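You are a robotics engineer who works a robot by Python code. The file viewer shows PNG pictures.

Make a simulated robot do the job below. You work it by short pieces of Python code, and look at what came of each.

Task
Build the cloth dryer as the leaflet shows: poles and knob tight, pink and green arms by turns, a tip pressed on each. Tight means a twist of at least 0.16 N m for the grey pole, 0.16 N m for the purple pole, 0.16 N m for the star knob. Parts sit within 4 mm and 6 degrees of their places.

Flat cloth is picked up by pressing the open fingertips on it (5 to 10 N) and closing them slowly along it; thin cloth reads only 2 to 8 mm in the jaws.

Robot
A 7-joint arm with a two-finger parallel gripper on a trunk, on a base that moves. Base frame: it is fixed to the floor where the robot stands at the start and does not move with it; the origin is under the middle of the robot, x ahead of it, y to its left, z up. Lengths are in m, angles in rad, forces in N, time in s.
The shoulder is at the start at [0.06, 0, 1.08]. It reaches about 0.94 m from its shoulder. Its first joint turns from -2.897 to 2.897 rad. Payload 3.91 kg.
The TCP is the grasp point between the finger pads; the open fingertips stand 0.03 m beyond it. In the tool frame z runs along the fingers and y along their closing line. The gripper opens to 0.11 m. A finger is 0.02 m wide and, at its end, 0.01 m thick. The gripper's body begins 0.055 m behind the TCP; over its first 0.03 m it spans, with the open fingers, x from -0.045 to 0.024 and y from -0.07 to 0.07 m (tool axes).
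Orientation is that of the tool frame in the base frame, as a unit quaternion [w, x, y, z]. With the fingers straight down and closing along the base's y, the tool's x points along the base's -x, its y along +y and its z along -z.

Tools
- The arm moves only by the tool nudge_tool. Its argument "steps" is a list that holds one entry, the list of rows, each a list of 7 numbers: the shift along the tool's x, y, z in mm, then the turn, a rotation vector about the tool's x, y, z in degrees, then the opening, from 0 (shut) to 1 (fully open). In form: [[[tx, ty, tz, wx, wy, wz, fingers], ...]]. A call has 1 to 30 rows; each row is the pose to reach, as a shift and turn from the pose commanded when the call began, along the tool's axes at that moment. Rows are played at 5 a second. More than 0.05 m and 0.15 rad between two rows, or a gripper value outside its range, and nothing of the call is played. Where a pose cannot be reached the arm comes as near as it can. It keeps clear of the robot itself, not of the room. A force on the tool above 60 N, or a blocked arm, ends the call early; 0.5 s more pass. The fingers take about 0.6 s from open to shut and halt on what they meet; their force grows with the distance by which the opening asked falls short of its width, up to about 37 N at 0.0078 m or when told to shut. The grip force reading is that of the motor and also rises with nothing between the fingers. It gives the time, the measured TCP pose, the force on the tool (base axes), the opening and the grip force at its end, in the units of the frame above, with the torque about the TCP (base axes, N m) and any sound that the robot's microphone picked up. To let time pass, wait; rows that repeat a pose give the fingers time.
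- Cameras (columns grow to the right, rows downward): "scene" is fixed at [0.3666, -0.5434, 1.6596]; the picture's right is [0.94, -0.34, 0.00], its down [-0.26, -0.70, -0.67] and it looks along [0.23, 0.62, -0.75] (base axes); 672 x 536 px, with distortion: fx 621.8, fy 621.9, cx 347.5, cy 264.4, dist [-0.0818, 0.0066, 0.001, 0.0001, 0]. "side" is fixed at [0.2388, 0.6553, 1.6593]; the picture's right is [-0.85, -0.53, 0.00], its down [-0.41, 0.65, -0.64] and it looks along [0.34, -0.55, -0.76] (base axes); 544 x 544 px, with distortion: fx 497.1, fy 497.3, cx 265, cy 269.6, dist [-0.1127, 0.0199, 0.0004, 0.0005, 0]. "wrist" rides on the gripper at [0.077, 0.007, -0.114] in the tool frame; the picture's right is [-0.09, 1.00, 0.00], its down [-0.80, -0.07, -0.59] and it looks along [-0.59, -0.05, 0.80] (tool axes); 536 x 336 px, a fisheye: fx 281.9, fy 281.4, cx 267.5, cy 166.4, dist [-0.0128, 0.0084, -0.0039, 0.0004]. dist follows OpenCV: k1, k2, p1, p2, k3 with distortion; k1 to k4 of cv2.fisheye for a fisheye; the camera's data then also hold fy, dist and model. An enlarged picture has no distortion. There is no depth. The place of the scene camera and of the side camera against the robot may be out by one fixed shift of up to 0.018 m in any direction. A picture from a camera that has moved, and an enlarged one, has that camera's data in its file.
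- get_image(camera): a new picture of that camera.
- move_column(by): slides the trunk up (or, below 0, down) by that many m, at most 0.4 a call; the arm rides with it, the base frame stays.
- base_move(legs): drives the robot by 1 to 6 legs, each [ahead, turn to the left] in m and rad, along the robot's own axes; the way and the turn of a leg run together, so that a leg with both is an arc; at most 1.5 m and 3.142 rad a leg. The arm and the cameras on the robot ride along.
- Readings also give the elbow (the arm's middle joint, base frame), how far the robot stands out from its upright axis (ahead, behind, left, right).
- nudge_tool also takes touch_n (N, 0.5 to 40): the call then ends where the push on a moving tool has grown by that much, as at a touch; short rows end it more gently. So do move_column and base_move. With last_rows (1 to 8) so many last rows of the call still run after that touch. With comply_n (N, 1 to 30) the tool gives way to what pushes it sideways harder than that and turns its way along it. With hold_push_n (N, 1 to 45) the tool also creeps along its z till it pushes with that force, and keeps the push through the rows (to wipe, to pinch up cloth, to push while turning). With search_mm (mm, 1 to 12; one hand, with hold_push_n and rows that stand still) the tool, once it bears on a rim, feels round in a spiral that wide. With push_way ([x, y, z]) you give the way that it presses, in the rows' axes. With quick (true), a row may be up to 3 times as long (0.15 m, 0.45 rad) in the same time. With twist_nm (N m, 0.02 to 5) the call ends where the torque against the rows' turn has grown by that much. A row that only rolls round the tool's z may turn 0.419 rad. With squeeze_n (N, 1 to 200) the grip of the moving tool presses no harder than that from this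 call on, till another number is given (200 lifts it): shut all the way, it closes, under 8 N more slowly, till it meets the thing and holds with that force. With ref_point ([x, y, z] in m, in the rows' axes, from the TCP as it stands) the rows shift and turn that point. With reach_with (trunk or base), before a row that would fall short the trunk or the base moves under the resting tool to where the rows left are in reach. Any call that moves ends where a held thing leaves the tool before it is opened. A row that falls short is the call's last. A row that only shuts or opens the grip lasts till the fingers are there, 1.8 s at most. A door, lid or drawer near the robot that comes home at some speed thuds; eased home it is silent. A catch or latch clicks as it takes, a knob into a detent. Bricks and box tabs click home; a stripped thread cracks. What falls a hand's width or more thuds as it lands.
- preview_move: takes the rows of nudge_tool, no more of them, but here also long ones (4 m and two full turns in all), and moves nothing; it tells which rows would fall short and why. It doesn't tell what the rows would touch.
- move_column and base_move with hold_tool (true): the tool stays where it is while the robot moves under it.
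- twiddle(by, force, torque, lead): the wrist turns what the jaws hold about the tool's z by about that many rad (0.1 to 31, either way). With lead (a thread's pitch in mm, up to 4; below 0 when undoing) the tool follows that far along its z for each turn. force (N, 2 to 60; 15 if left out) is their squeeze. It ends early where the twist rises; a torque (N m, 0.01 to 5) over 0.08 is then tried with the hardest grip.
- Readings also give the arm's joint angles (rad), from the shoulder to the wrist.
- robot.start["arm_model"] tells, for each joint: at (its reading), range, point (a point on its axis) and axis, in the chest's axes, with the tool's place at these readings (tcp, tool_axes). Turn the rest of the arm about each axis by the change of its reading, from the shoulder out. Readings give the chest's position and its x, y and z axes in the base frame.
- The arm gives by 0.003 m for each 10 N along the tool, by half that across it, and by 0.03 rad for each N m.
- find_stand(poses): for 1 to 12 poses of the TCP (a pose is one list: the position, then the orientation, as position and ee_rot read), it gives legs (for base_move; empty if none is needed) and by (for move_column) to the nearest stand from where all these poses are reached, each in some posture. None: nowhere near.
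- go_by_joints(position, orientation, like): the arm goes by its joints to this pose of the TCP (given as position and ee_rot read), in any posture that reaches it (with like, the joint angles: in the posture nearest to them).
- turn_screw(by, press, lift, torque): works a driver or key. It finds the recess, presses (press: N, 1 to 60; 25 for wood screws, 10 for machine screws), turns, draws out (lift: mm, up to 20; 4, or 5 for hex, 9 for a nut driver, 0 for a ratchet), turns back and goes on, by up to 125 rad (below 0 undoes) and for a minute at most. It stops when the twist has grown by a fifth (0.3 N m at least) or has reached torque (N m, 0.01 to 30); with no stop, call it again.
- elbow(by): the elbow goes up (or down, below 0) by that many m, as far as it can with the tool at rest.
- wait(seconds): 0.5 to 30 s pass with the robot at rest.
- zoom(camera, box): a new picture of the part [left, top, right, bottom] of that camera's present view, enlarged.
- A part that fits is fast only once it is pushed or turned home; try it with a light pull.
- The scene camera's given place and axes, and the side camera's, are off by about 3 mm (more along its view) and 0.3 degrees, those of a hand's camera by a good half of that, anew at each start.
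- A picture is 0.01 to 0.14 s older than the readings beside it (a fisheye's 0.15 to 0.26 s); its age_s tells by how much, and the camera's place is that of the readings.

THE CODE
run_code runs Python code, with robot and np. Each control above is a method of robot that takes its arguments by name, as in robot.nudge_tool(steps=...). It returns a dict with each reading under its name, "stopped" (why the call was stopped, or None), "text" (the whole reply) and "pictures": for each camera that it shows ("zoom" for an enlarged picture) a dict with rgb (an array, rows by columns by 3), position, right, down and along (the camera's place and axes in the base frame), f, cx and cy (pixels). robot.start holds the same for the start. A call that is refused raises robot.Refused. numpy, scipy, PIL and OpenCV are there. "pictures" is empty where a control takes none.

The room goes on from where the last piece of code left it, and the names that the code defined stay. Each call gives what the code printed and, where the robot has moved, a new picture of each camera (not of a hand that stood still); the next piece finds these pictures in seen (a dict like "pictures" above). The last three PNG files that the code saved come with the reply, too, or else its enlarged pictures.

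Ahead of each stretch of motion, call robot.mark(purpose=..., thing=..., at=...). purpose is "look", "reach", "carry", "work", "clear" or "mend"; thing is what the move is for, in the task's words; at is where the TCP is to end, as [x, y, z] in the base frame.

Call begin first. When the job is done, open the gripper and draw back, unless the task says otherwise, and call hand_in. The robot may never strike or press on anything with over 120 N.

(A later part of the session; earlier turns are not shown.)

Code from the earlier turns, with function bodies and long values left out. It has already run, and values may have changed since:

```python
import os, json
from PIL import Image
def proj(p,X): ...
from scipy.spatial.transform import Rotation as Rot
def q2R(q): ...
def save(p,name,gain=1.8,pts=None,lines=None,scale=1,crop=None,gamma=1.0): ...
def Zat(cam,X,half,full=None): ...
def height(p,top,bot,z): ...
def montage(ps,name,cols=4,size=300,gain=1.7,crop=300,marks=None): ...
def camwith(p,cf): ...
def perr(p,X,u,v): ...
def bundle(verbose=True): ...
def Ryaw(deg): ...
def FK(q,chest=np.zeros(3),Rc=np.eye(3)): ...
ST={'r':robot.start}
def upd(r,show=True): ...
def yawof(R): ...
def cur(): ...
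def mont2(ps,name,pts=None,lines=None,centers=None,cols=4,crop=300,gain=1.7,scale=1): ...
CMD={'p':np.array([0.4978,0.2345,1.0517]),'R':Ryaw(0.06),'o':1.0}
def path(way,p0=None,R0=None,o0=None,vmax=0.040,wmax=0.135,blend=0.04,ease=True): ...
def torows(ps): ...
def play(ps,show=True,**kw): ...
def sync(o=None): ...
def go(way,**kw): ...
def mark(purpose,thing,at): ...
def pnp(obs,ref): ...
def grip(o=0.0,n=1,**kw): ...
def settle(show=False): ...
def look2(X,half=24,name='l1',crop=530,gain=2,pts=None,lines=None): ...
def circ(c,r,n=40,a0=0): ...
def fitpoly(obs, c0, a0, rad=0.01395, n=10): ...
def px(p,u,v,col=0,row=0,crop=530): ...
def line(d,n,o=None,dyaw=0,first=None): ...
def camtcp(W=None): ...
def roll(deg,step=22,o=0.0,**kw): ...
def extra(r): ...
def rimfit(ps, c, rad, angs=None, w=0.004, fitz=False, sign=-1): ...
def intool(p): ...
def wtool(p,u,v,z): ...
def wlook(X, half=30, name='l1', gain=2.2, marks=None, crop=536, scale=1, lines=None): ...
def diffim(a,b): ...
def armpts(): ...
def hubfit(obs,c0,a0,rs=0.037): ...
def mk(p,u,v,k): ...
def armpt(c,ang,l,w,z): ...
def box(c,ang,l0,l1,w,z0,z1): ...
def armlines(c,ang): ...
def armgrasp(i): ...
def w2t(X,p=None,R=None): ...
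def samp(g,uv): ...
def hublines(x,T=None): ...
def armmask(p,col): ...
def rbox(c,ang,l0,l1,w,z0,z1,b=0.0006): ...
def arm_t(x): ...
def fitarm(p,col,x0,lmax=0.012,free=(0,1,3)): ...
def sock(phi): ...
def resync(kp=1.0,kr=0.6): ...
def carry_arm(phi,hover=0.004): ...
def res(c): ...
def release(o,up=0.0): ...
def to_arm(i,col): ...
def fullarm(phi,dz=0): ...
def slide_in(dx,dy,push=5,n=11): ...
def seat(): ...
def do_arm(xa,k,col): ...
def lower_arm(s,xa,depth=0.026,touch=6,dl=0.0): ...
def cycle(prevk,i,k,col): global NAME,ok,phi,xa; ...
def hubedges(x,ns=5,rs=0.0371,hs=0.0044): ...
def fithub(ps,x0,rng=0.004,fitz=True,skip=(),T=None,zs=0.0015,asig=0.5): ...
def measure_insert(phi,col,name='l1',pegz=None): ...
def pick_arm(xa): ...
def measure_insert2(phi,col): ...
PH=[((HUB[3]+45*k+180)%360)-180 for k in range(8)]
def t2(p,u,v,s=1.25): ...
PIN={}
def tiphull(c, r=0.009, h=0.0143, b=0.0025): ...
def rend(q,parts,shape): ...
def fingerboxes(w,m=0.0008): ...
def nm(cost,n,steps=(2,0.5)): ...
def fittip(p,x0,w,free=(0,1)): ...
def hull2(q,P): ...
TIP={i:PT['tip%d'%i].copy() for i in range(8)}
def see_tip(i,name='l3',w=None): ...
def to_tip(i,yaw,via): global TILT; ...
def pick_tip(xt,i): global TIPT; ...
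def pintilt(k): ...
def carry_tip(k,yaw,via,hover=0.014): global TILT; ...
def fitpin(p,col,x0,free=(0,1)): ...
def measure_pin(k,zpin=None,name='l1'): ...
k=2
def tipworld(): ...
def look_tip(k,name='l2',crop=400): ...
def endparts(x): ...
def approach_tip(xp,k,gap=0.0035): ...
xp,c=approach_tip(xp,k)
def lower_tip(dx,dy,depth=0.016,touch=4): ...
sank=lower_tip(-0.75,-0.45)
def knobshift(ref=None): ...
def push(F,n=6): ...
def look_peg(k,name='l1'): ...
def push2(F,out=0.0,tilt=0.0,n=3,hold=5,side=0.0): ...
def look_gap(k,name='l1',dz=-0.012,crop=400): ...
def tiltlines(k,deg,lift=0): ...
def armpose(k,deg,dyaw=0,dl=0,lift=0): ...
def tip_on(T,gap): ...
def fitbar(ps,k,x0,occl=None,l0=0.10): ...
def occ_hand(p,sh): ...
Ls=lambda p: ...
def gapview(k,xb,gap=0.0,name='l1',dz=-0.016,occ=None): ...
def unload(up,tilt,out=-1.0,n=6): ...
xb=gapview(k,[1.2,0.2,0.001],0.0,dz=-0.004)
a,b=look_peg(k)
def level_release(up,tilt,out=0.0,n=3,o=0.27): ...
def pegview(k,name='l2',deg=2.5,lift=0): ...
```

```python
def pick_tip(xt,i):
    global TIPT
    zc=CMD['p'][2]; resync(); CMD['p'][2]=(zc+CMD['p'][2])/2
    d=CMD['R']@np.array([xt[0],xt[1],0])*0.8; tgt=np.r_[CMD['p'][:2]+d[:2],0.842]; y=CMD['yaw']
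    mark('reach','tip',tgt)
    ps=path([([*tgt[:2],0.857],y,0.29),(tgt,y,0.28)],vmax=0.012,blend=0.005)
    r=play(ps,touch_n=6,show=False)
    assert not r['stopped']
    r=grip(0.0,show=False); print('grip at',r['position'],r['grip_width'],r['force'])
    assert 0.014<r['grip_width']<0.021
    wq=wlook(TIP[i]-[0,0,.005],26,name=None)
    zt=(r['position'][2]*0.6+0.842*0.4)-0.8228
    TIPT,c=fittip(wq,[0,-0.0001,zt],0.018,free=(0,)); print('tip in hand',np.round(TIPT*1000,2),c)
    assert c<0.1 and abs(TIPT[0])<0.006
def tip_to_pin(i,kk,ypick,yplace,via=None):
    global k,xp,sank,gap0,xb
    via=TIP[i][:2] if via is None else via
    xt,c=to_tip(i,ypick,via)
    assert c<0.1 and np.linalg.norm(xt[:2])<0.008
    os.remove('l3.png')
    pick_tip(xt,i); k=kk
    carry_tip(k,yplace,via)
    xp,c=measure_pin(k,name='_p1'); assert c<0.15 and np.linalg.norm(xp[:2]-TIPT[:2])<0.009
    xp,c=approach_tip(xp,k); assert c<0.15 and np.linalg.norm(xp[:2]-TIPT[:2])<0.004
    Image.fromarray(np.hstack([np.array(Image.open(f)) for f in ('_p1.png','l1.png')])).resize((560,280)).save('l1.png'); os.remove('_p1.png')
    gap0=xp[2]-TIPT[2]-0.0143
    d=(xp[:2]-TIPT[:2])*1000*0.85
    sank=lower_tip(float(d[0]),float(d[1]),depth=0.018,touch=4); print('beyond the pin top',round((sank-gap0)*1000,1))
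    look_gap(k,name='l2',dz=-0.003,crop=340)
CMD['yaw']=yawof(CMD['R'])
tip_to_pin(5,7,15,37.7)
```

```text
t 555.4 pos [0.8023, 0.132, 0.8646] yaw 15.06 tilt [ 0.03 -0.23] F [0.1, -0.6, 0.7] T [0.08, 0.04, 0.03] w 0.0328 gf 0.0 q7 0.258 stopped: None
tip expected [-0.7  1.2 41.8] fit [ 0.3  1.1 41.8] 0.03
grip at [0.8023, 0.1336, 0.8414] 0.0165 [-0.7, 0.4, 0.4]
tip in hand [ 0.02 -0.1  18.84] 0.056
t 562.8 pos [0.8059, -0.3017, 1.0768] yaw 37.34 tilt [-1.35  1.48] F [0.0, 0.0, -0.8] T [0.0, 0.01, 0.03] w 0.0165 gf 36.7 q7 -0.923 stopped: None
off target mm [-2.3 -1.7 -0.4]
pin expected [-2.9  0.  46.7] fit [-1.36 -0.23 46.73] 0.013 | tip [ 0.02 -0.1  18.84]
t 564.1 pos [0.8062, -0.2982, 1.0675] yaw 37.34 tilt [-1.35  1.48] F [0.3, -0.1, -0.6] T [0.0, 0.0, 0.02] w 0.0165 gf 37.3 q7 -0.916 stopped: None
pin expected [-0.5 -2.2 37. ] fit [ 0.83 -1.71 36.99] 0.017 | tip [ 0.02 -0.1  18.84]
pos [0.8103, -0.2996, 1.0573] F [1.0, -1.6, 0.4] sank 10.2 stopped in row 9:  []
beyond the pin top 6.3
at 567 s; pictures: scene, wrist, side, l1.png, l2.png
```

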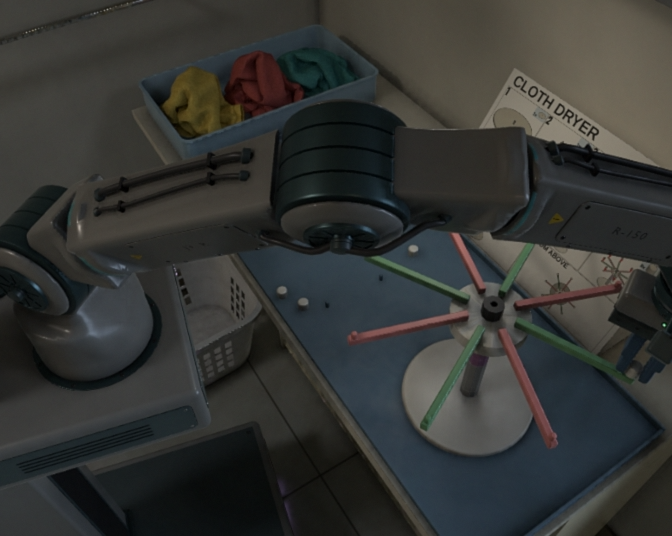

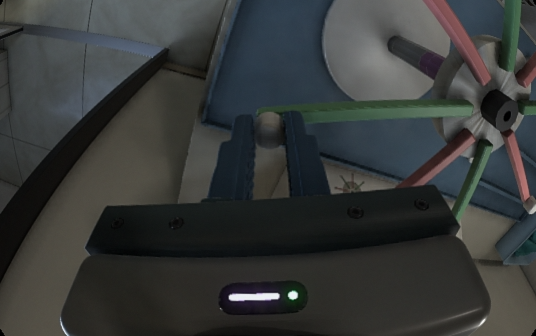

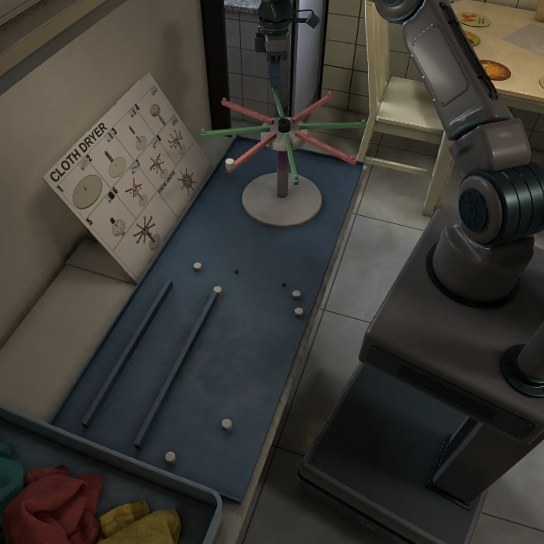

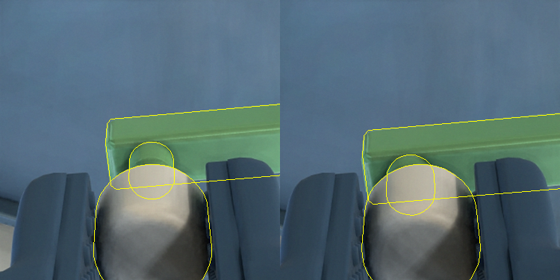

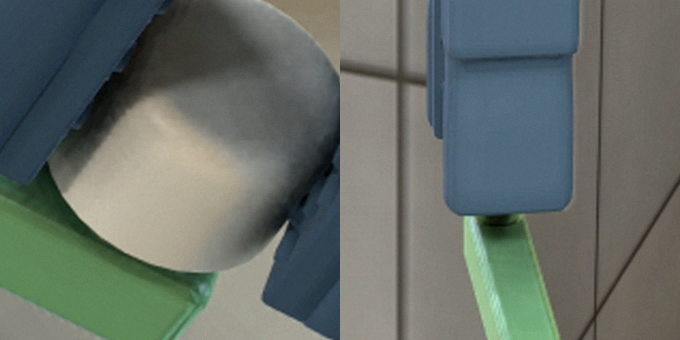

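```python
def fitbar(ps,k,x0,occl=None,l0=0.10):
    col='green' if k%2 else 'pink'; Ms=[armmask(p,col) for p in ps]
    bar=rbox(np.zeros(3),0,0.06,.1478,.005,0,.01,0.0008)
    T0=armpose(k,*x0)
    rois=[(rend(p,[T0(rbox(np.zeros(3),0,l0,.157,.012,-.008,.016))],M.shape)>.5)&(occl(p,M.shape)<0.05) for p,M in zip(ps,Ms)]
    X=lambda y:np.array(x0)+np.r_[y*0.4,0]
    cost=lambda y:sum(np.abs(rend(p,[armpose(k,*X(y))(bar)],M.shape)-M)[r].sum() for p,M,r in zip(ps,Ms,rois))
    y=nm(cost,2); return X(y),cost(y)/max(1,sum(M[r].sum() for M,r in zip(Ms,rois)))
def gapview(k,xb,gap=0.0,name='l1',dz=-0.006,occ=None,crop=400):
    c1=Zat('scene',PIN[k]+[0,0,dz],22); c2=Zat('side',PIN[k]+[0,0,dz],16)
    xb,c=fitbar([c1,c2],k,xb,occ or occ_hand); print('bar tilt,yaw,shift',xb,round(c,3))
    T=armpose(k,*xb)
    Ls=lambda p:[hull2(p,T(rbox(np.zeros(3),0,0.11,.1478,.005,0,.01,0.0008))),hull2(p,tip_on(T,gap))]
    mont2([c1,c2],name,cols=2,crop=crop,gain=2.0,lines=[Ls(c1),Ls(c2)],centers=[PIN[k]+[0,0,dz]]*2); return xb
xb=gapview(k,[3,0,0.0005],0.0043)
```

```text
bar tilt,yaw,shift [3.6465 0.9055 0.0005] 0.026
at 567 s; pictures: l1.png
```

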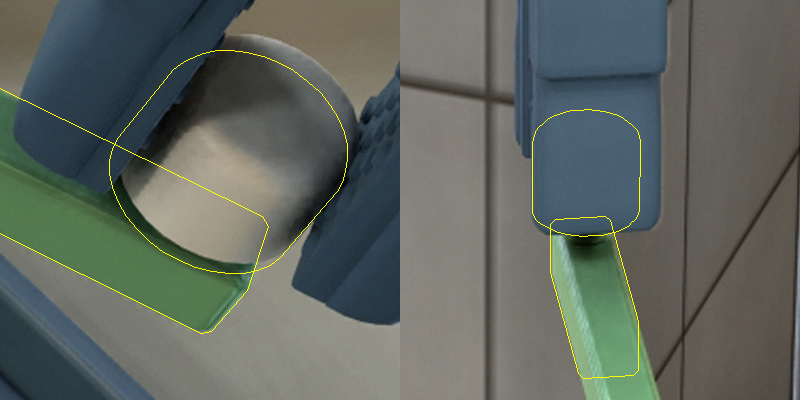

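```python
def press_tip(extra_out=0.0):
    a=np.radians(PH[k]); u=np.array([np.cos(a),np.sin(a),0])
    f=np.array(ST['r']['force']); out=1.7+np.clip((f@u)*0.25,-1,1)+extra_out
    mark('work','tip',CMD['p']+[0,0,-0.016])
    push2(11,out=out,tilt=4.7,n=6,hold=9)
    return 'snap' in ST['r']['text']
def finish_tip():
    r=ST['r']; up=(1.0575+(TIPT[2]-0.018)-r['position'][2])*1000+0.25*r['force'][2]
    a=np.radians(PH[k]); v=np.array([-np.sin(a),np.cos(a),0]); R=q2R(r['ee_rot'])
    tl=np.degrees(Rot.from_matrix(R@Ryaw(yawof(R)).T).as_rotvec())@v
    print('up',round(up,1),'tilt',round(tl,1))
    level_release(up,-tl,out=-0.3,n=6); CMD['yaw']=yawof(CMD['R'])
ok=press_tip(); print(ok)
xb=gapview(k,[7.5,xb[1],0.001],0.0,dz=-0.014)
```

```text
push 11 pos [0.8122, -0.3018, 1.0413] F out/side/up [ 3.6 -0.4  6.5] last [2.7, -3.6, 9.4] sank 16.0 None ['heard: snap'] knob [array([0.49, 0.19]), array([ 0.  , -0.16])]
True
bar tilt,yaw,shift [7.9939 0.6994 0.001 ] 0.024
at 570 s; pictures: scene, wrist, side, l1.png
```

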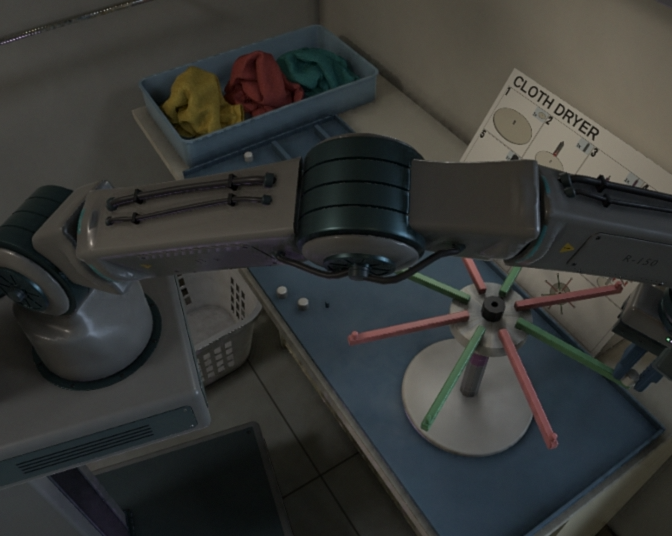

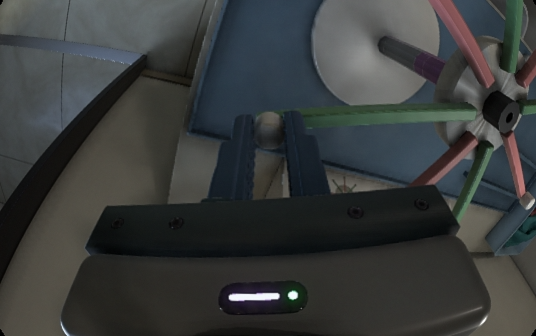

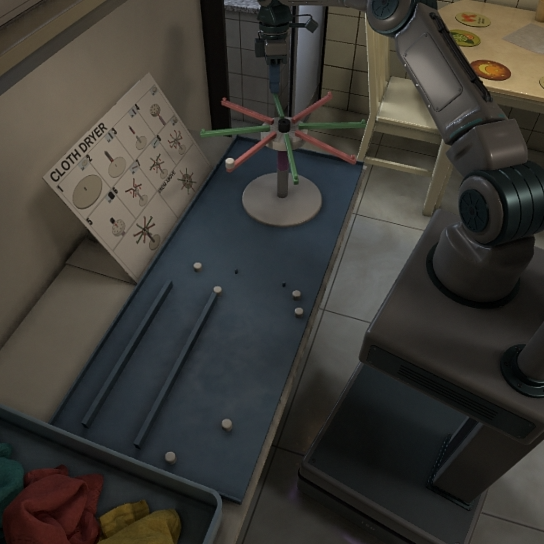

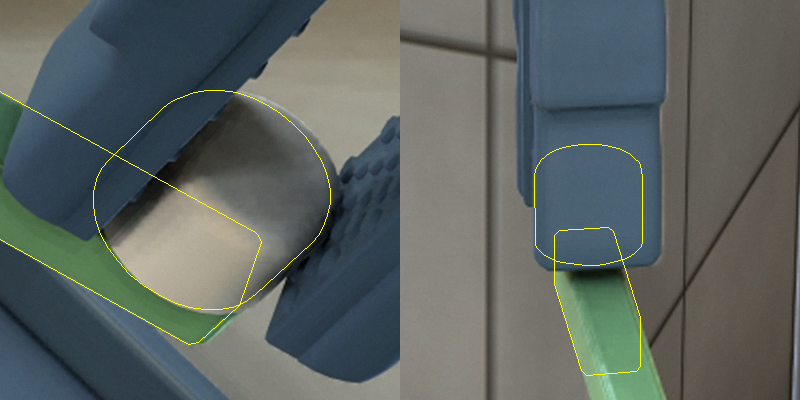

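```python
def finish_tip():
    r=ST['r']; up=(1.0575+(TIPT[2]-0.018)-r['position'][2])*1000+0.25*r['force'][2]
    a=np.radians(PH[k]); u=np.array([np.cos(a),np.sin(a),0]); v=np.array([-u[1],u[0],0]); R=q2R(r['ee_rot'])
    tl=np.degrees(Rot.from_matrix(R@Ryaw(yawof(R)).T).as_rotvec())@v
    f=np.array(r['force']); out=float(np.clip(-0.6+0.25*(f@u-0.13*f[2]),-1.5,0.8))
    print('up',round(up,1),'tilt',round(tl,1),'out',round(out,1))
    level_release(up,-tl,out=out,n=6); CMD['yaw']=yawof(CMD['R'])
    settle(); pegview(k,name='l3')
def press_tip(extra_out=0.0):
    a=np.radians(PH[k]); u=np.array([np.cos(a),np.sin(a),0])
    f=np.array(ST['r']['force']); out=2.3+np.clip((f@u)*0.25,-1,1)+extra_out
    mark('work','tip',CMD['p']+[0,0,-0.016])
    push2(11,out=out,tilt=4.9,n=6,hold=9)
    return 'snap' in ST['r']['text']
finish_tip(); os.rename('l3.png','peg.png')
tip_to_pin(3,6,15,-7.3)
Image.open('peg.png').save('l3.png')
```

```text
up 19.4 tilt 6.9 out 0.2
released: pos [0.8081, -0.2964, 1.056] [-0.7, 0.5, 0.1] None []
t 577.2 pos [0.7397, 0.1367, 0.8644] yaw 15.06 tilt [0. 0.] F [0.7, 0.5, 0.7] T [0.01, 0.02, -0.01] w 0.0328 gf 0.1 q7 0.377 stopped: None
tip expected [ 0.1  0.6 41.7] fit [ 1.7 -1.  41.7] 0.032
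grip at [0.7379, 0.1355, 0.8429] 0.0169 [-0.5, 0.6, -1.0]
tip in hand [ 0.22 -0.1  19.74] 0.021
t 584.7 pos [0.6743, -0.3361, 1.0786] yaw -7.35 tilt [0.62 2.49] F [-0.4, -0.3, 0.7] T [0.05, -0.02, -0.01] w 0.0169 gf 37.3 q7 -0.382 stopped: None
off target mm [-2.   0.   0.6]
pin expected [-1.6  0.  48.7] fit [-0.56 -1.57 48.67] 0.007 | tip [ 0.22 -0.1  19.74]
t 586.0 pos [0.6746, -0.3384, 1.0663] yaw -7.35 tilt [0.62 2.49] F [-0.3, -0.1, -0.4] T [0.0, -0.01, 0.02] w 0.0169 gf 36.9 q7 -0.384 stopped: None
pin expected [-1.   2.8 37. ] fit [ 0.5   1.85 37.01] 0.008 | tip [ 0.22 -0.1  19.74]
pos [0.6754, -0.3378, 1.0559] F [-1.4, -2.3, 0.9] sank 10.4 stopped in row 10: []
beyond the pin top 7.4
at 589 s; pictures: scene, wrist, side, l1.png, l2.png, l3.png
```

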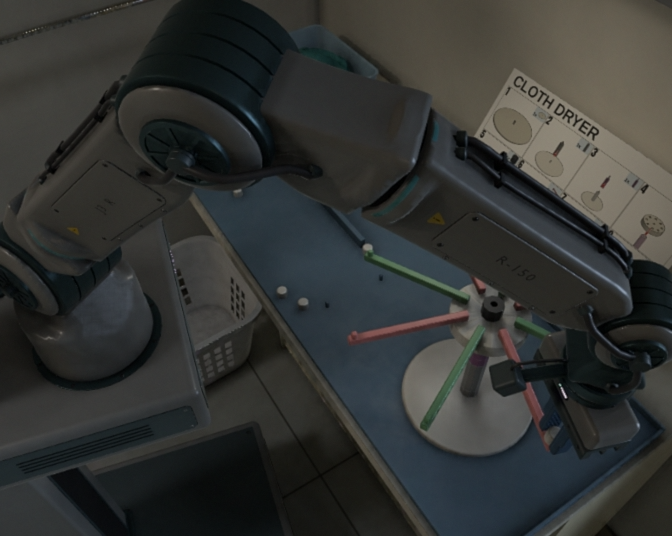

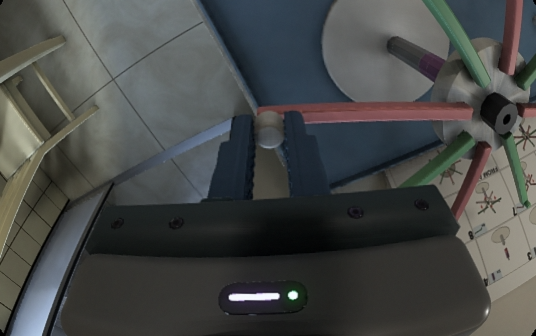

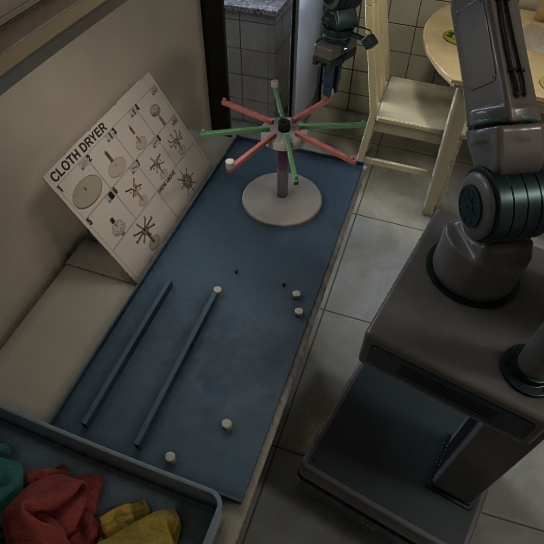

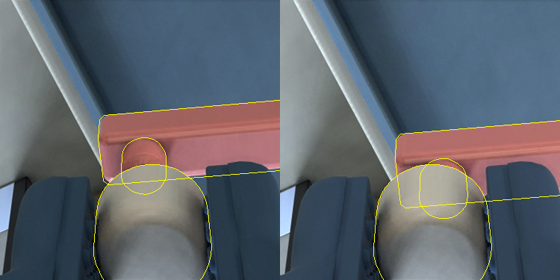

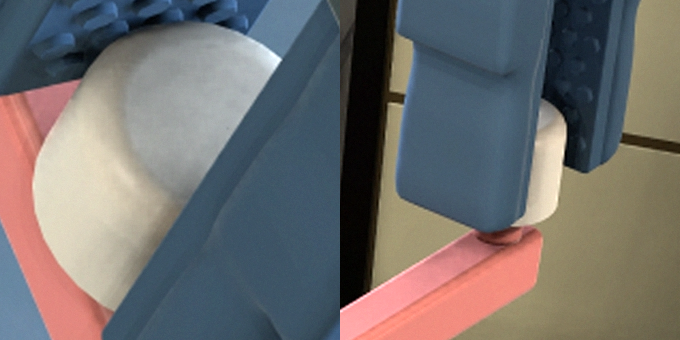

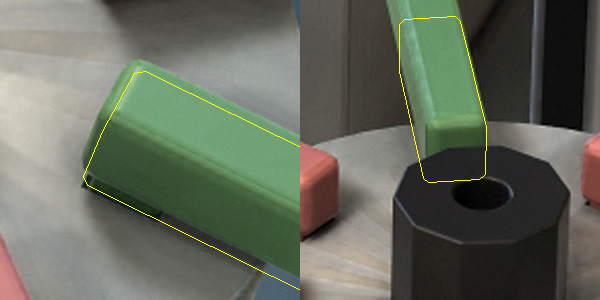

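```python
def next_tip(i,kk,ypick,yplace,via=None):
    ok=press_tip()
    assert ok
    finish_tip(); os.replace('l3.png','peg.png')
    tip_to_pin(i,kk,ypick,yplace,via)
    Image.open('peg.png').save('l3.png')
next_tip(2,1,-77.5,-52.3)
```

```text
push 11 pos [0.6748, -0.3407, 1.0414] F out/side/up [ 1.3 -0.3  7.3] last [-0.9, -2.0, 9.7] sank 14.5 None ['heard: snap'] knob [array([-0.78,  5.64]), array([ 0.32, -0.16])]
up 20.3 tilt 7.4 out -0.4
released: pos [0.6768, -0.3345, 1.0569] [0.3, 0.5, 0.1] None []
t 599.8 pos [0.6642, 0.1671, 0.8663] yaw -77.50 tilt [ 0.18 -0.14] F [0.1, -0.4, 0.0] T [-0.02, 0.0, -0.01] w 0.0325 gf 0.1 q7 1.918 stopped: None
tip expected [ 1.7 -0.7 43.4] fit [ 2.2 -1.1 43.4] 0.13
Traceback (most recent call last):
  File "code96", line 7, in <module>
    next_tip(2,1,-77.5,-52.3)
    ~~~~~~~~^^^^^^^^^^^^^^^^^
  File "code96", line 5, in next_tip
    tip_to_pin(i,kk,ypick,yplace,via)
    ~~~~~~~~~~^^^^^^^^^^^^^^^^^^^^^^^
  File "code92", line 19, in tip_to_pin
    assert c<0.1 and np.linalg.norm(xt[:2])<0.008
           ^^^^^^^^^^^^^^^^^^^^^^^^^^^^^^^^^^^^^^
AssertionError
at 600 s; pictures: scene, wrist, side, peg.png, l3.png
```

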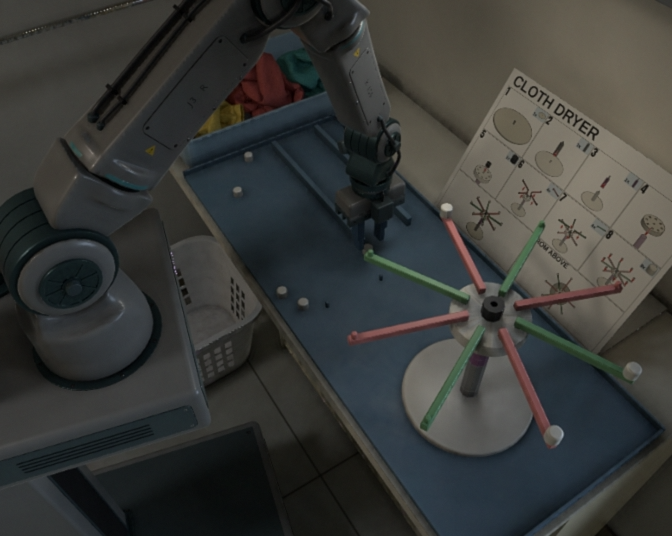

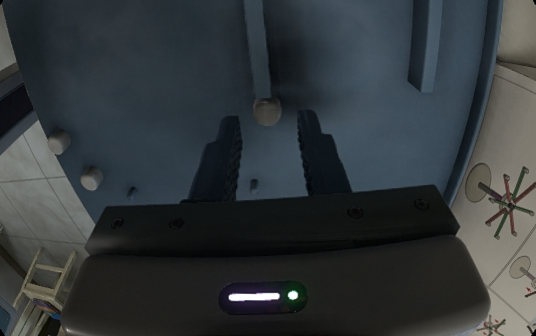

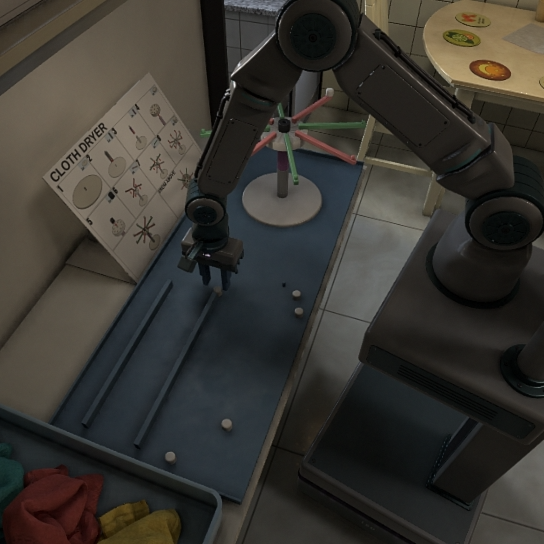

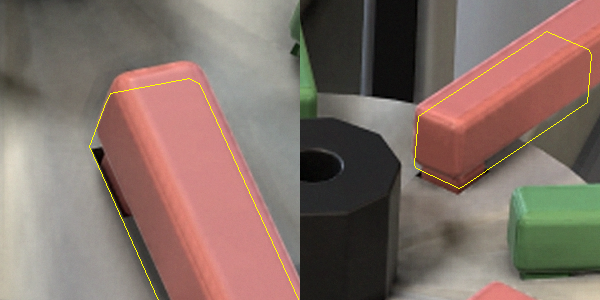

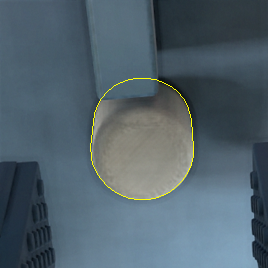

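```python
def pick_tip(xt,i,cmax=0.1):
    global TIPT
    zc=CMD['p'][2]; resync(); CMD['p'][2]=(zc+CMD['p'][2])/2
    d=CMD['R']@np.array([xt[0],xt[1],0])*0.8; tgt=np.r_[CMD['p'][:2]+d[:2],0.842]; y=CMD['yaw']
    mark('reach','tip',tgt)
    ps=path([([*tgt[:2],0.857],y,0.29),(tgt,y,0.28)],vmax=0.012,blend=0.005)
    r=play(ps,touch_n=6,show=False)
    assert not r['stopped']
    r=grip(0.0,show=False); print('grip at',r['position'],r['grip_width'],r['force'])
    assert 0.014<r['grip_width']<0.021
    wq=wlook(TIP[i]-[0,0,.005],26,name=None)
    zt=(r['position'][2]*0.6+0.842*0.4)-0.8228
    TIPT,c=fittip(wq,[0,-0.0001,zt],0.018,free=(0,)); print('tip in hand',np.round(TIPT*1000,2),c)
    assert c<cmax and abs(TIPT[0])<0.006
def place_part(kk,yplace,via):
    global k,xp,sank,gap0
    k=kk
    carry_tip(k,yplace,via)
    xp,c=measure_pin(k,name='_p1'); assert c<0.15 and np.linalg.norm(xp[:2]-TIPT[:2])<0.009
    xp,c=approach_tip(xp,k); assert c<0.15 and np.linalg.norm(xp[:2]-TIPT[:2])<0.004
    Image.fromarray(np.hstack([np.array(Image.open(f)) for f in ('_p1.png','l1.png')])).resize((560,280)).save('l1.png'); os.remove('_p1.png')
    gap0=xp[2]-TIPT[2]-0.0143
    d=(xp[:2]-TIPT[:2])*1000*0.85
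    sank=lower_tip(float(d[0]),float(d[1]),depth=0.018,touch=4); print('beyond the pin top',round((sank-gap0)*1000,1))
    look_gap(k,name='l2',dz=-0.003,crop=340)
def finish_tip():
    r=ST['r']; up=(1.0585+(TIPT[2]-0.018)-r['position'][2])*1000+0.45*r['force'][2]
    a=np.radians(PH[k]); u=np.array([np.cos(a),np.sin(a),0]); v=np.array([-u[1],u[0],0]); R=q2R(r['ee_rot'])
    tl=np.degrees(Rot.from_matrix(R@Ryaw(yawof(R)).T).as_rotvec())@v
    f=np.array(r['force']); out=float(np.clip(-0.6+0.25*(f@u-0.13*f[2]),-1.5,0.8))
    print('up',round(up,1),'tilt',round(tl,1),'out',round(out,1))
    level_release(up,-tl-0.5,out=out,n=6); CMD['yaw']=yawof(CMD['R'])
    settle(); pegview(k,name='l3')
xt,c=see_tip(2); os.remove('l3.png')
pick_tip(xt,2,cmax=0.25)
place_part(1,-52.3,TIP[2][:2])
```

```text
tip expected [ 1.7 -0.7 43.4] fit [ 2.2 -1.1 43.4] 0.13
grip at [0.6627, 0.1684, 0.8405] 0.0168 [0.4, -0.3, -0.3]
tip in hand [-1.28 -0.1  18.3 ] 0.359
Traceback (most recent call last):
  File "code97", line 35, in <module>
    pick_tip(xt,2,cmax=0.25)
    ~~~~~~~~^^^^^^^^^^^^^^^^
  File "code97", line 14, in pick_tip
    assert c<cmax and abs(TIPT[0])<0.006
           ^^^^^^^^^^^^^^^^^^^^^^^^^^^^^
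AssertionError
at 602 s; pictures: scene, wrist, side, 670_zoom.png, 674_zoom.png
```

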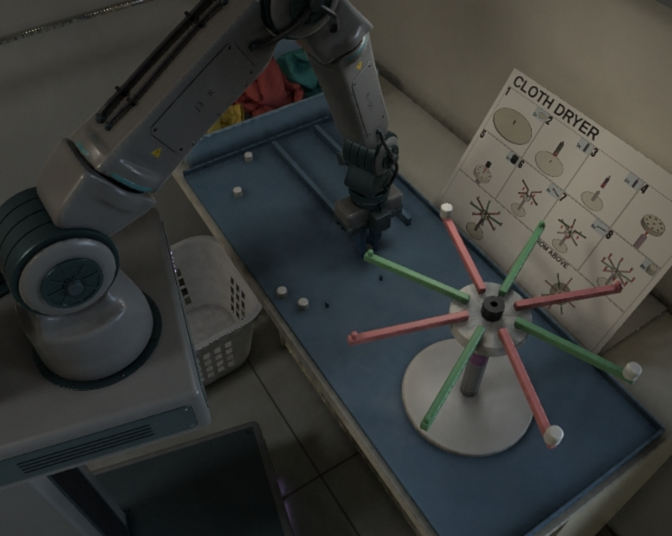

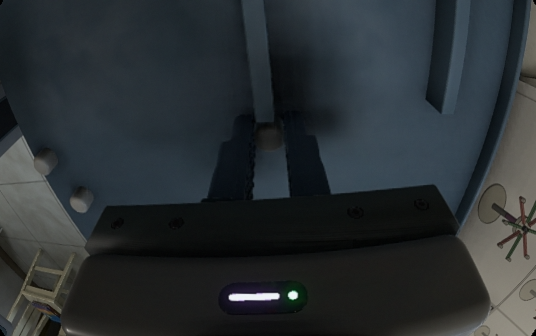

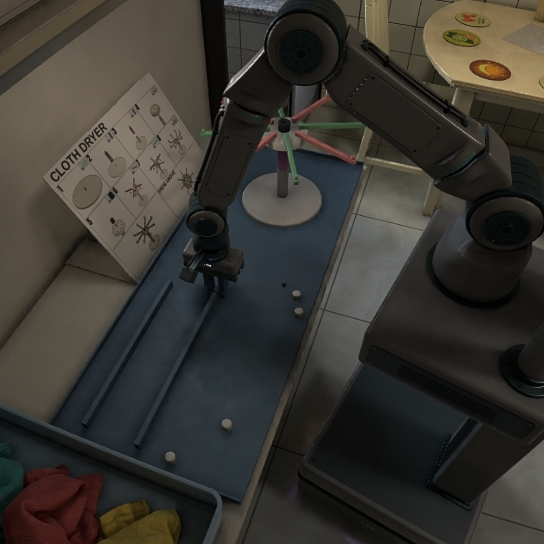

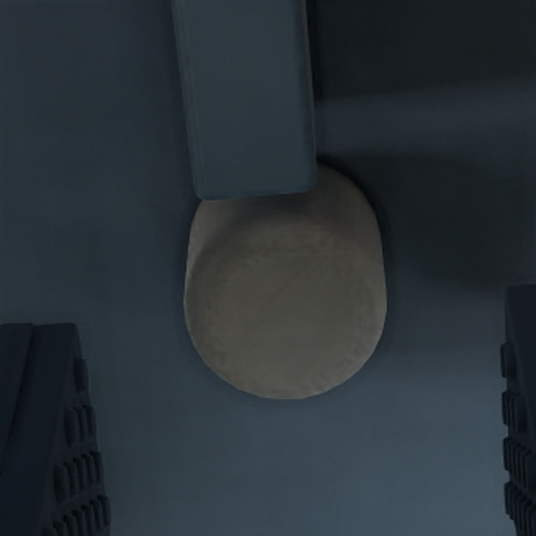

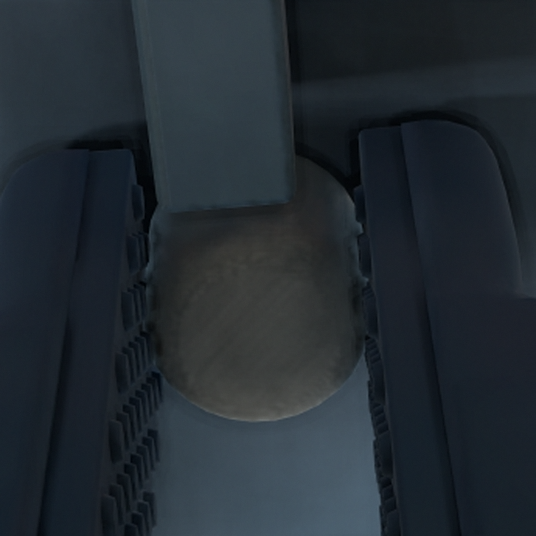

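```python
wq=wlook(TIP[2]-[0,0,.005],26,name=None); q=intool(wq)
xs=np.linspace(-.004,.004,81); vm=[proj(q,tiphull([x,-0.0001,TIPT[2]]))[:,1].max() for x in xs]
TIPT[0]=np.interp(-421,-np.array(vm),xs); print(TIPT*1000)
save(q,'l3',2.5,lines=[hull2(q,tiphull(TIPT))],scale=0.5)
place_part(1,-52.3,TIP[2][:2])
```

```text
[-1.2668 -0.1    18.3   ]
t 606.3 pos [0.8394, -0.0453, 1.0738] yaw -52.46 tilt [-1.84 -1.39] F [0.1, -0.8, 0.4] T [0.04, 0.03, 0.01] w 0.0168 gf 37.4 q7 0.981 stopped: None
off target mm [-0.9  1.3 -2.9]
pin expected [-2.8 -0.3 43.8] fit [-1.92 -1.81 43.75] 0.008 | tip [-1.27 -0.1  18.3 ]
t 607.6 pos [0.8384, -0.0478, 1.067] yaw -52.46 tilt [-1.84 -1.39] F [0.6, -0.5, 0.4] T [0.04, 0.02, -0.02] w 0.0168 gf 36.3 q7 0.977 stopped: None
pin expected [-1.5  1.7 36.5] fit [-0.67  0.82 36.48] 0.01 | tip [-1.27 -0.1  18.3 ]
pos [0.838, -0.0487, 1.0543] F [0.4, 0.9, 2.0] sank 12.7 stopped in row 12: []
beyond the pin top 8.8
at 611 s; pictures: scene, wrist, side, l3.png, l1.png, l2.png
```

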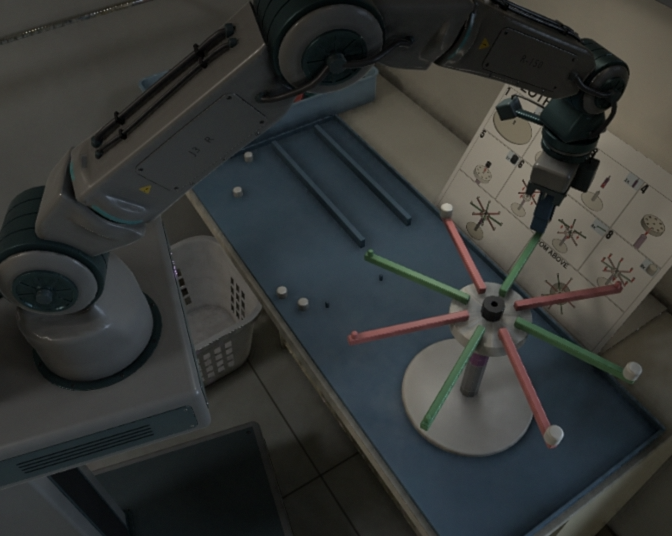

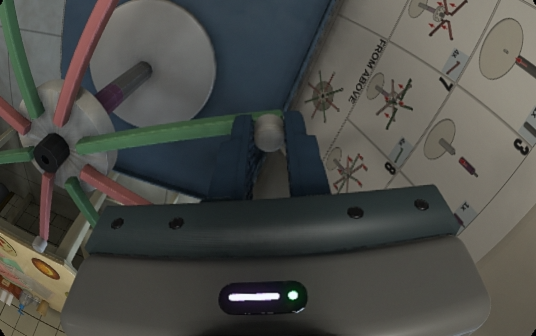

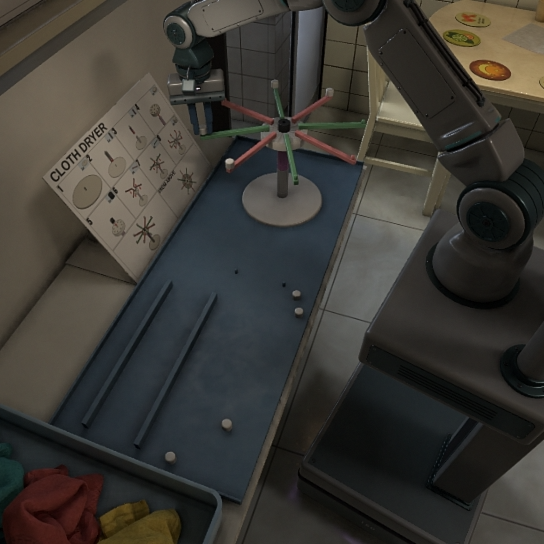

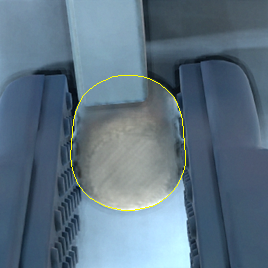

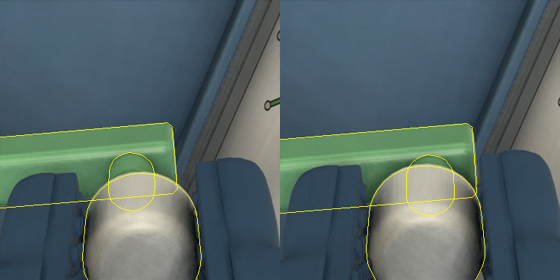

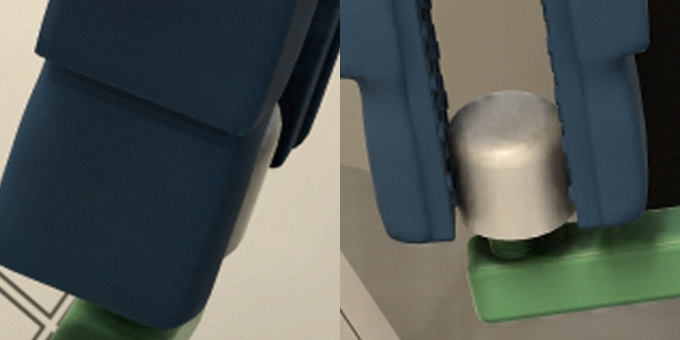

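```python
def tip_to_pin(i,kk,ypick,yplace,via=None):
    via=TIP[i][:2] if via is None else via
    xt,c=to_tip(i,ypick,via)
    assert c<0.1 and np.linalg.norm(xt[:2])<0.008
    os.remove('l3.png')
    pick_tip(xt,i,cmax=0.15)
    place_part(kk,yplace,via)
next_tip(1,5,-54,-52.3)
```

```text
push 11 pos [0.8408, -0.0451, 1.0449] F out/side/up [0.6 0.5 9.5] last [1.4, 1.2, 9.9] sank 9.4 None [] knob [array([ 0.19, -0.49]), array([-0.63,  0.  ])]
Traceback (most recent call last):
  File "code99", line 8, in <module>
    next_tip(1,5,-54,-52.3)
    ~~~~~~~~^^^^^^^^^^^^^^^
  File "code96", line 3, in next_tip
    assert ok
           ^^
AssertionError
at 614 s; pictures: scene, wrist, side, 691_zoom.png, 692_zoom.png
```

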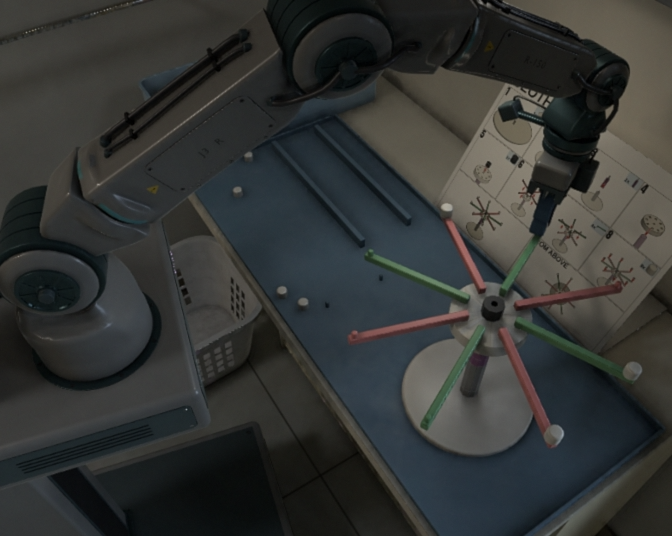

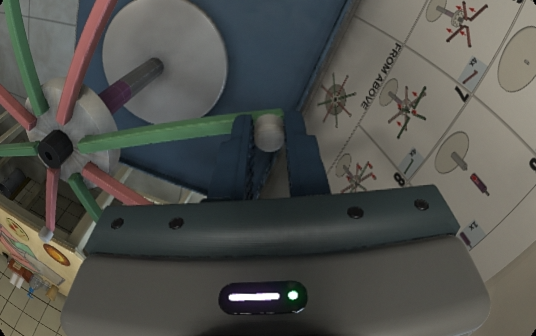

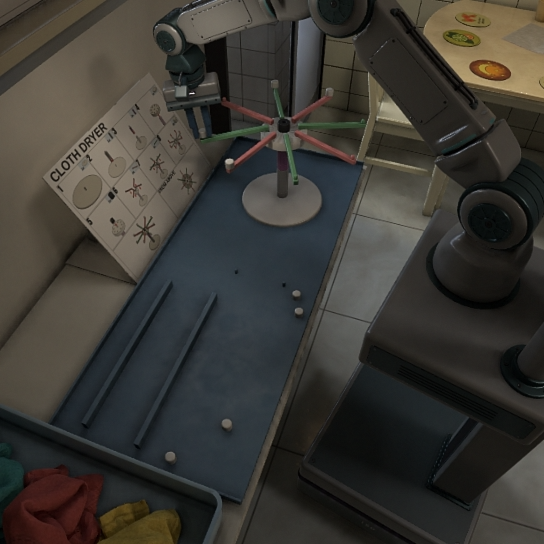

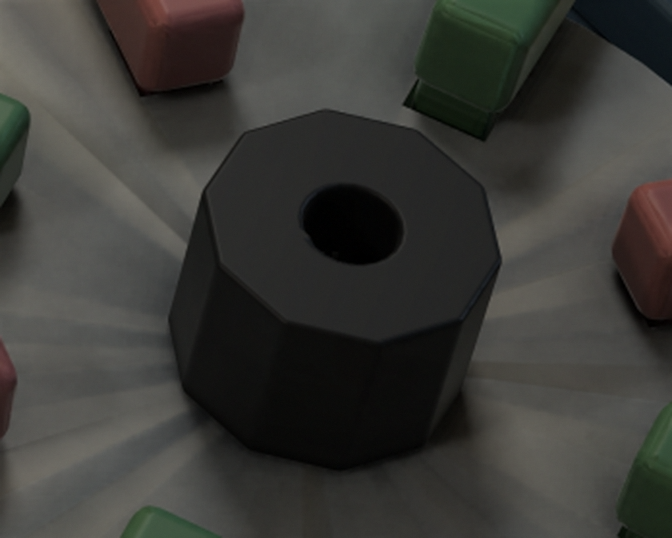

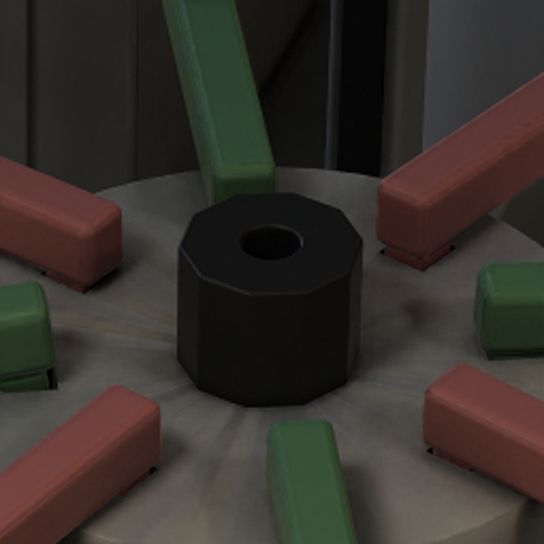

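```python
print(ST['r']['torque'],np.degrees(q2R(ST['r']['ee_rot'])[:2,2]))
xb=gapview(k,[8,-0.3,0.001],0.004,dz=-0.014)
```

```text
[0.04, -0.11, 0.0] [-5.3979 -4.4832]
bar tilt,yaw,shift [ 8.8384 -0.2632  0.001 ] 0.077
at 614 s; pictures: l1.png
```

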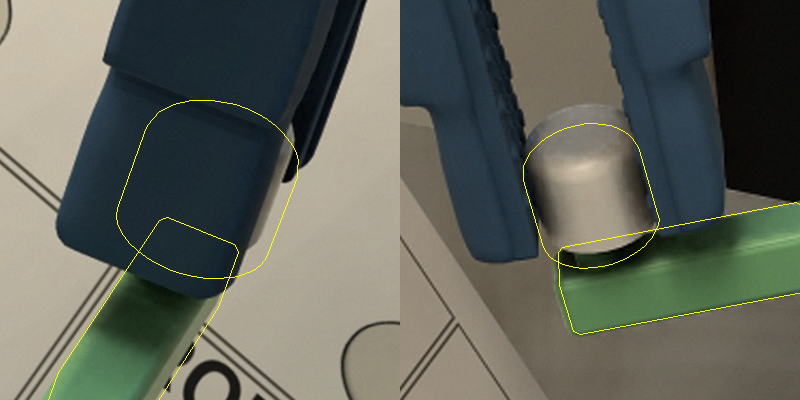

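```python
r=settle(True); sync(0)
def measure_pin_here(k,zpin,name='l1'):
    col='green' if k%2 else 'pink'; p,_=cur(); R=CMD['R']
    x0=np.r_[TIPT[0],TIPT[1],zpin,-(PH[k]+xb[1]-CMD['yaw'])]
    wq=wlook(p+R@[0.004,0,0.035],30,name=None)
    xp,c=fitpin(wq,col,x0); q=intool(wq)
    print('pin fit',np.round(xp[:3]*1000,2),c,'| tip',np.round(TIPT*1000,2))
    if name: save(q,name,2,lines=[hull2(q,P) for P in endparts(xp)]+[hull2(q,tiphull(TIPT))],scale=0.8)
    return xp
for z in (0.0285,0.0305): measure_pin_here(k,z,None)
xp=measure_pin_here(k,0.032)
c1=Zat('scene',PIN[k]+[0,0,-.014],20); c2=Zat('side',PIN[k]+[0,0,-.014],12)
mont2([c1,c2],'l2',cols=2,crop=400,gain=2.8)
```

```text
t 614.5 pos [0.8408, -0.0451, 1.0448] yaw -52.45 tilt [-5.4  -4.48] F [1.5, 0.6, 11.3] T [0.05, -0.09, 0.01] w 0.0168 gf 36.8 q7 1.005 stopped: None
pin fit [-0.74  0.94 28.5 ] 0.086 | tip [-1.27 -0.1  18.3 ]
pin fit [-1.68  0.97 30.5 ] 0.085 | tip [-1.27 -0.1  18.3 ]
pin fit [-2.36  1.   32.  ] 0.085 | tip [-1.27 -0.1  18.3 ]
at 614 s; pictures: scene, wrist, side, l1.png, l2.png
```

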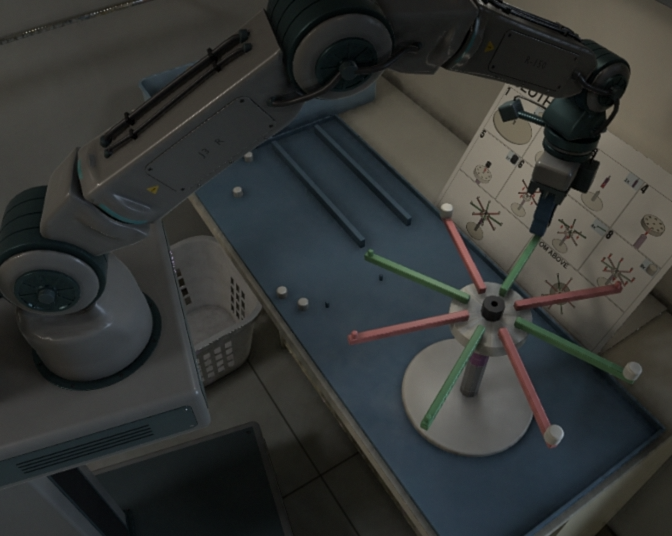

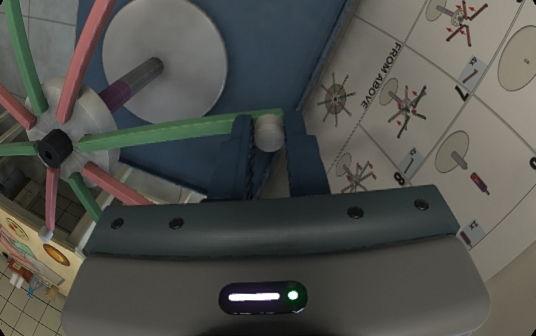

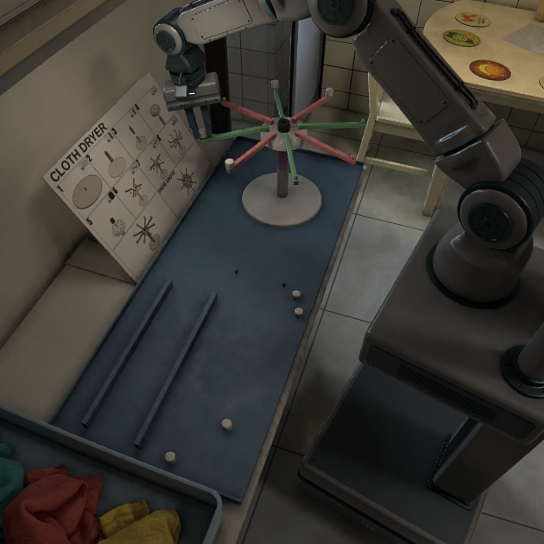

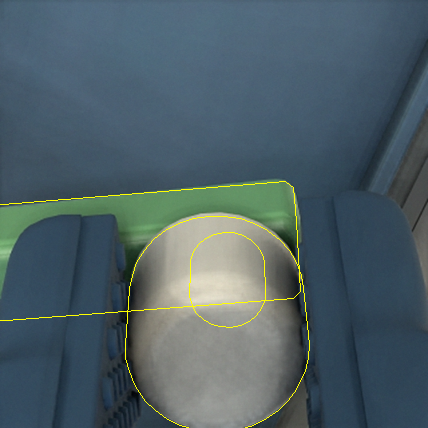

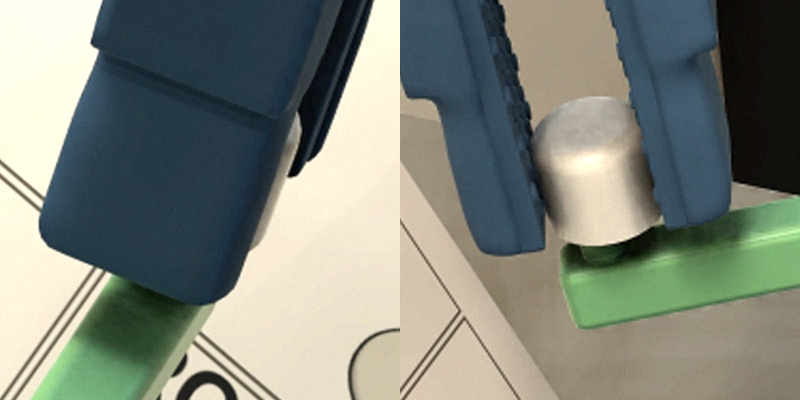

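```python
a=np.radians(PH[k]); u=np.array([np.cos(a),np.sin(a),0]); v=np.array([-u[1],u[0],0]); R=CMD['R']
t=R.T@(np.array([0,0,25.])+u*0.3); w=R.T@v*(-4.4); n=6
mark('mend','tip',CMD['p']+[0,0,.025])
r=upd(robot.nudge_tool(steps=[[[*(float(x) for x in t*(i+1)/n),*(float(x) for x in w*(i+1)/n),0] for i in range(n)]],ref_point=[float(TIPT[0]),0,0.030])); r=settle(True); sync(0); CMD['yaw']=yawof(CMD['R'])
def fitfull(k,x0=(2.4,0,0.0004,0),occl=None,tip=False,cams=('scene','side')):
    # whole-bar silhouette in both fixed cameras: tilt, yaw, radial shift, lift
    col='green' if k%2 else 'pink'; ph=PH[k]
    ps=[]
    for cam in cams:
        ps+= [Zat(cam,armpt(sock(ph),ph,l,0,z),h) for l,z,h in ((0.012,0.006,26 if cam=='scene' else 20),(0.125,0.0,26 if cam=='scene' else 20))]
    Ms=[armmask(p,col) for p in ps]; bar=rbox(np.zeros(3),0,-.005,.1478,.005,0,.01,0.0008); T0=armpose(k,*x0)
    rois=[]
    for j,(p,M) in enumerate(zip(ps,Ms)):
        l0,l1=((-.009,.03),(0.095,.127))[j%2]
        roi=rend(p,[T0(rbox(np.zeros(3),0,l0,l1,.009,-.0 if j%2==0 else -.006,.016))],M.shape)>.5
        if j%2==0: roi&=rend(p,[T0(rbox(np.zeros(3),0,-.006,.006,.006,-.006,0.0005))],M.shape)<.5
        if occl: roi&=occl(p,M.shape)<0.05
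        m0=rend(p,[T0(bar)],M.shape)
        if (M*m0)[roi].sum()<0.55*m0[roi].sum(): roi[:]=False
        rois.append(roi)
    X=lambda y:np.array(x0)+y*[0.4,0.4,0.0005,0.001]
    cost=lambda y:sum(np.abs(rend(p,[armpose(k,*X(y))(bar)],M.shape)-M)[r].sum() for p,M,r in zip(ps,Ms,rois) if r.any())+30*y[2]**2
    y=nm(cost,4); return X(y),round(cost(y)/max(1,sum(M[r].sum() for M,r in zip(Ms,rois))),3),[bool(r.any()) for r in rois],ps
xf,c,used,ps=fitfull(k,occl=occ_hand); print(xf,c,used)
T=armpose(k,*xf); pin_now=T([[0.14,0,0.0185]])[0]; print(pin_now,PIN[k])
bar=rbox(np.zeros(3),0,-.005,.1478,.005,0,.01,0.0008)
mont2(ps,'l2',cols=4,crop=400,scale=0.7,gain=2,lines=[[hull2(p,T(bar))] for p in ps])
PIN[k]=pin_now
xp,c=measure_pin(k)
```

```text
t 616.2 pos [0.8395, -0.0474, 1.0643] yaw -52.46 tilt [-2.24 -1.96] F [0.1, 0.1, 0.8] T [0.0, 0.0, 0.02] w 0.0168 gf 37.0 q7 0.979 stopped: None
t 616.7 pos [0.8393, -0.0473, 1.0643] yaw -52.46 tilt [-2.24 -1.96] F [0.1, -1.0, -0.2] T [0.02, 0.01, -0.03] w 0.0168 gf 36.5 q7 0.979 stopped: None
[ 2.2435  0.2032 -0.0002  0.0015] 0.076 [True, True, True, True]
[ 0.8383 -0.0485  1.0308] [ 0.8394 -0.0488  1.0301]
pin expected [-0.3  0.2 33.5] fit [-0.42 -0.55 33.49] 0.008 | tip [-1.27 -0.1  18.3 ]
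at 617 s; pictures: scene, wrist, side, l2.png, l1.png
```

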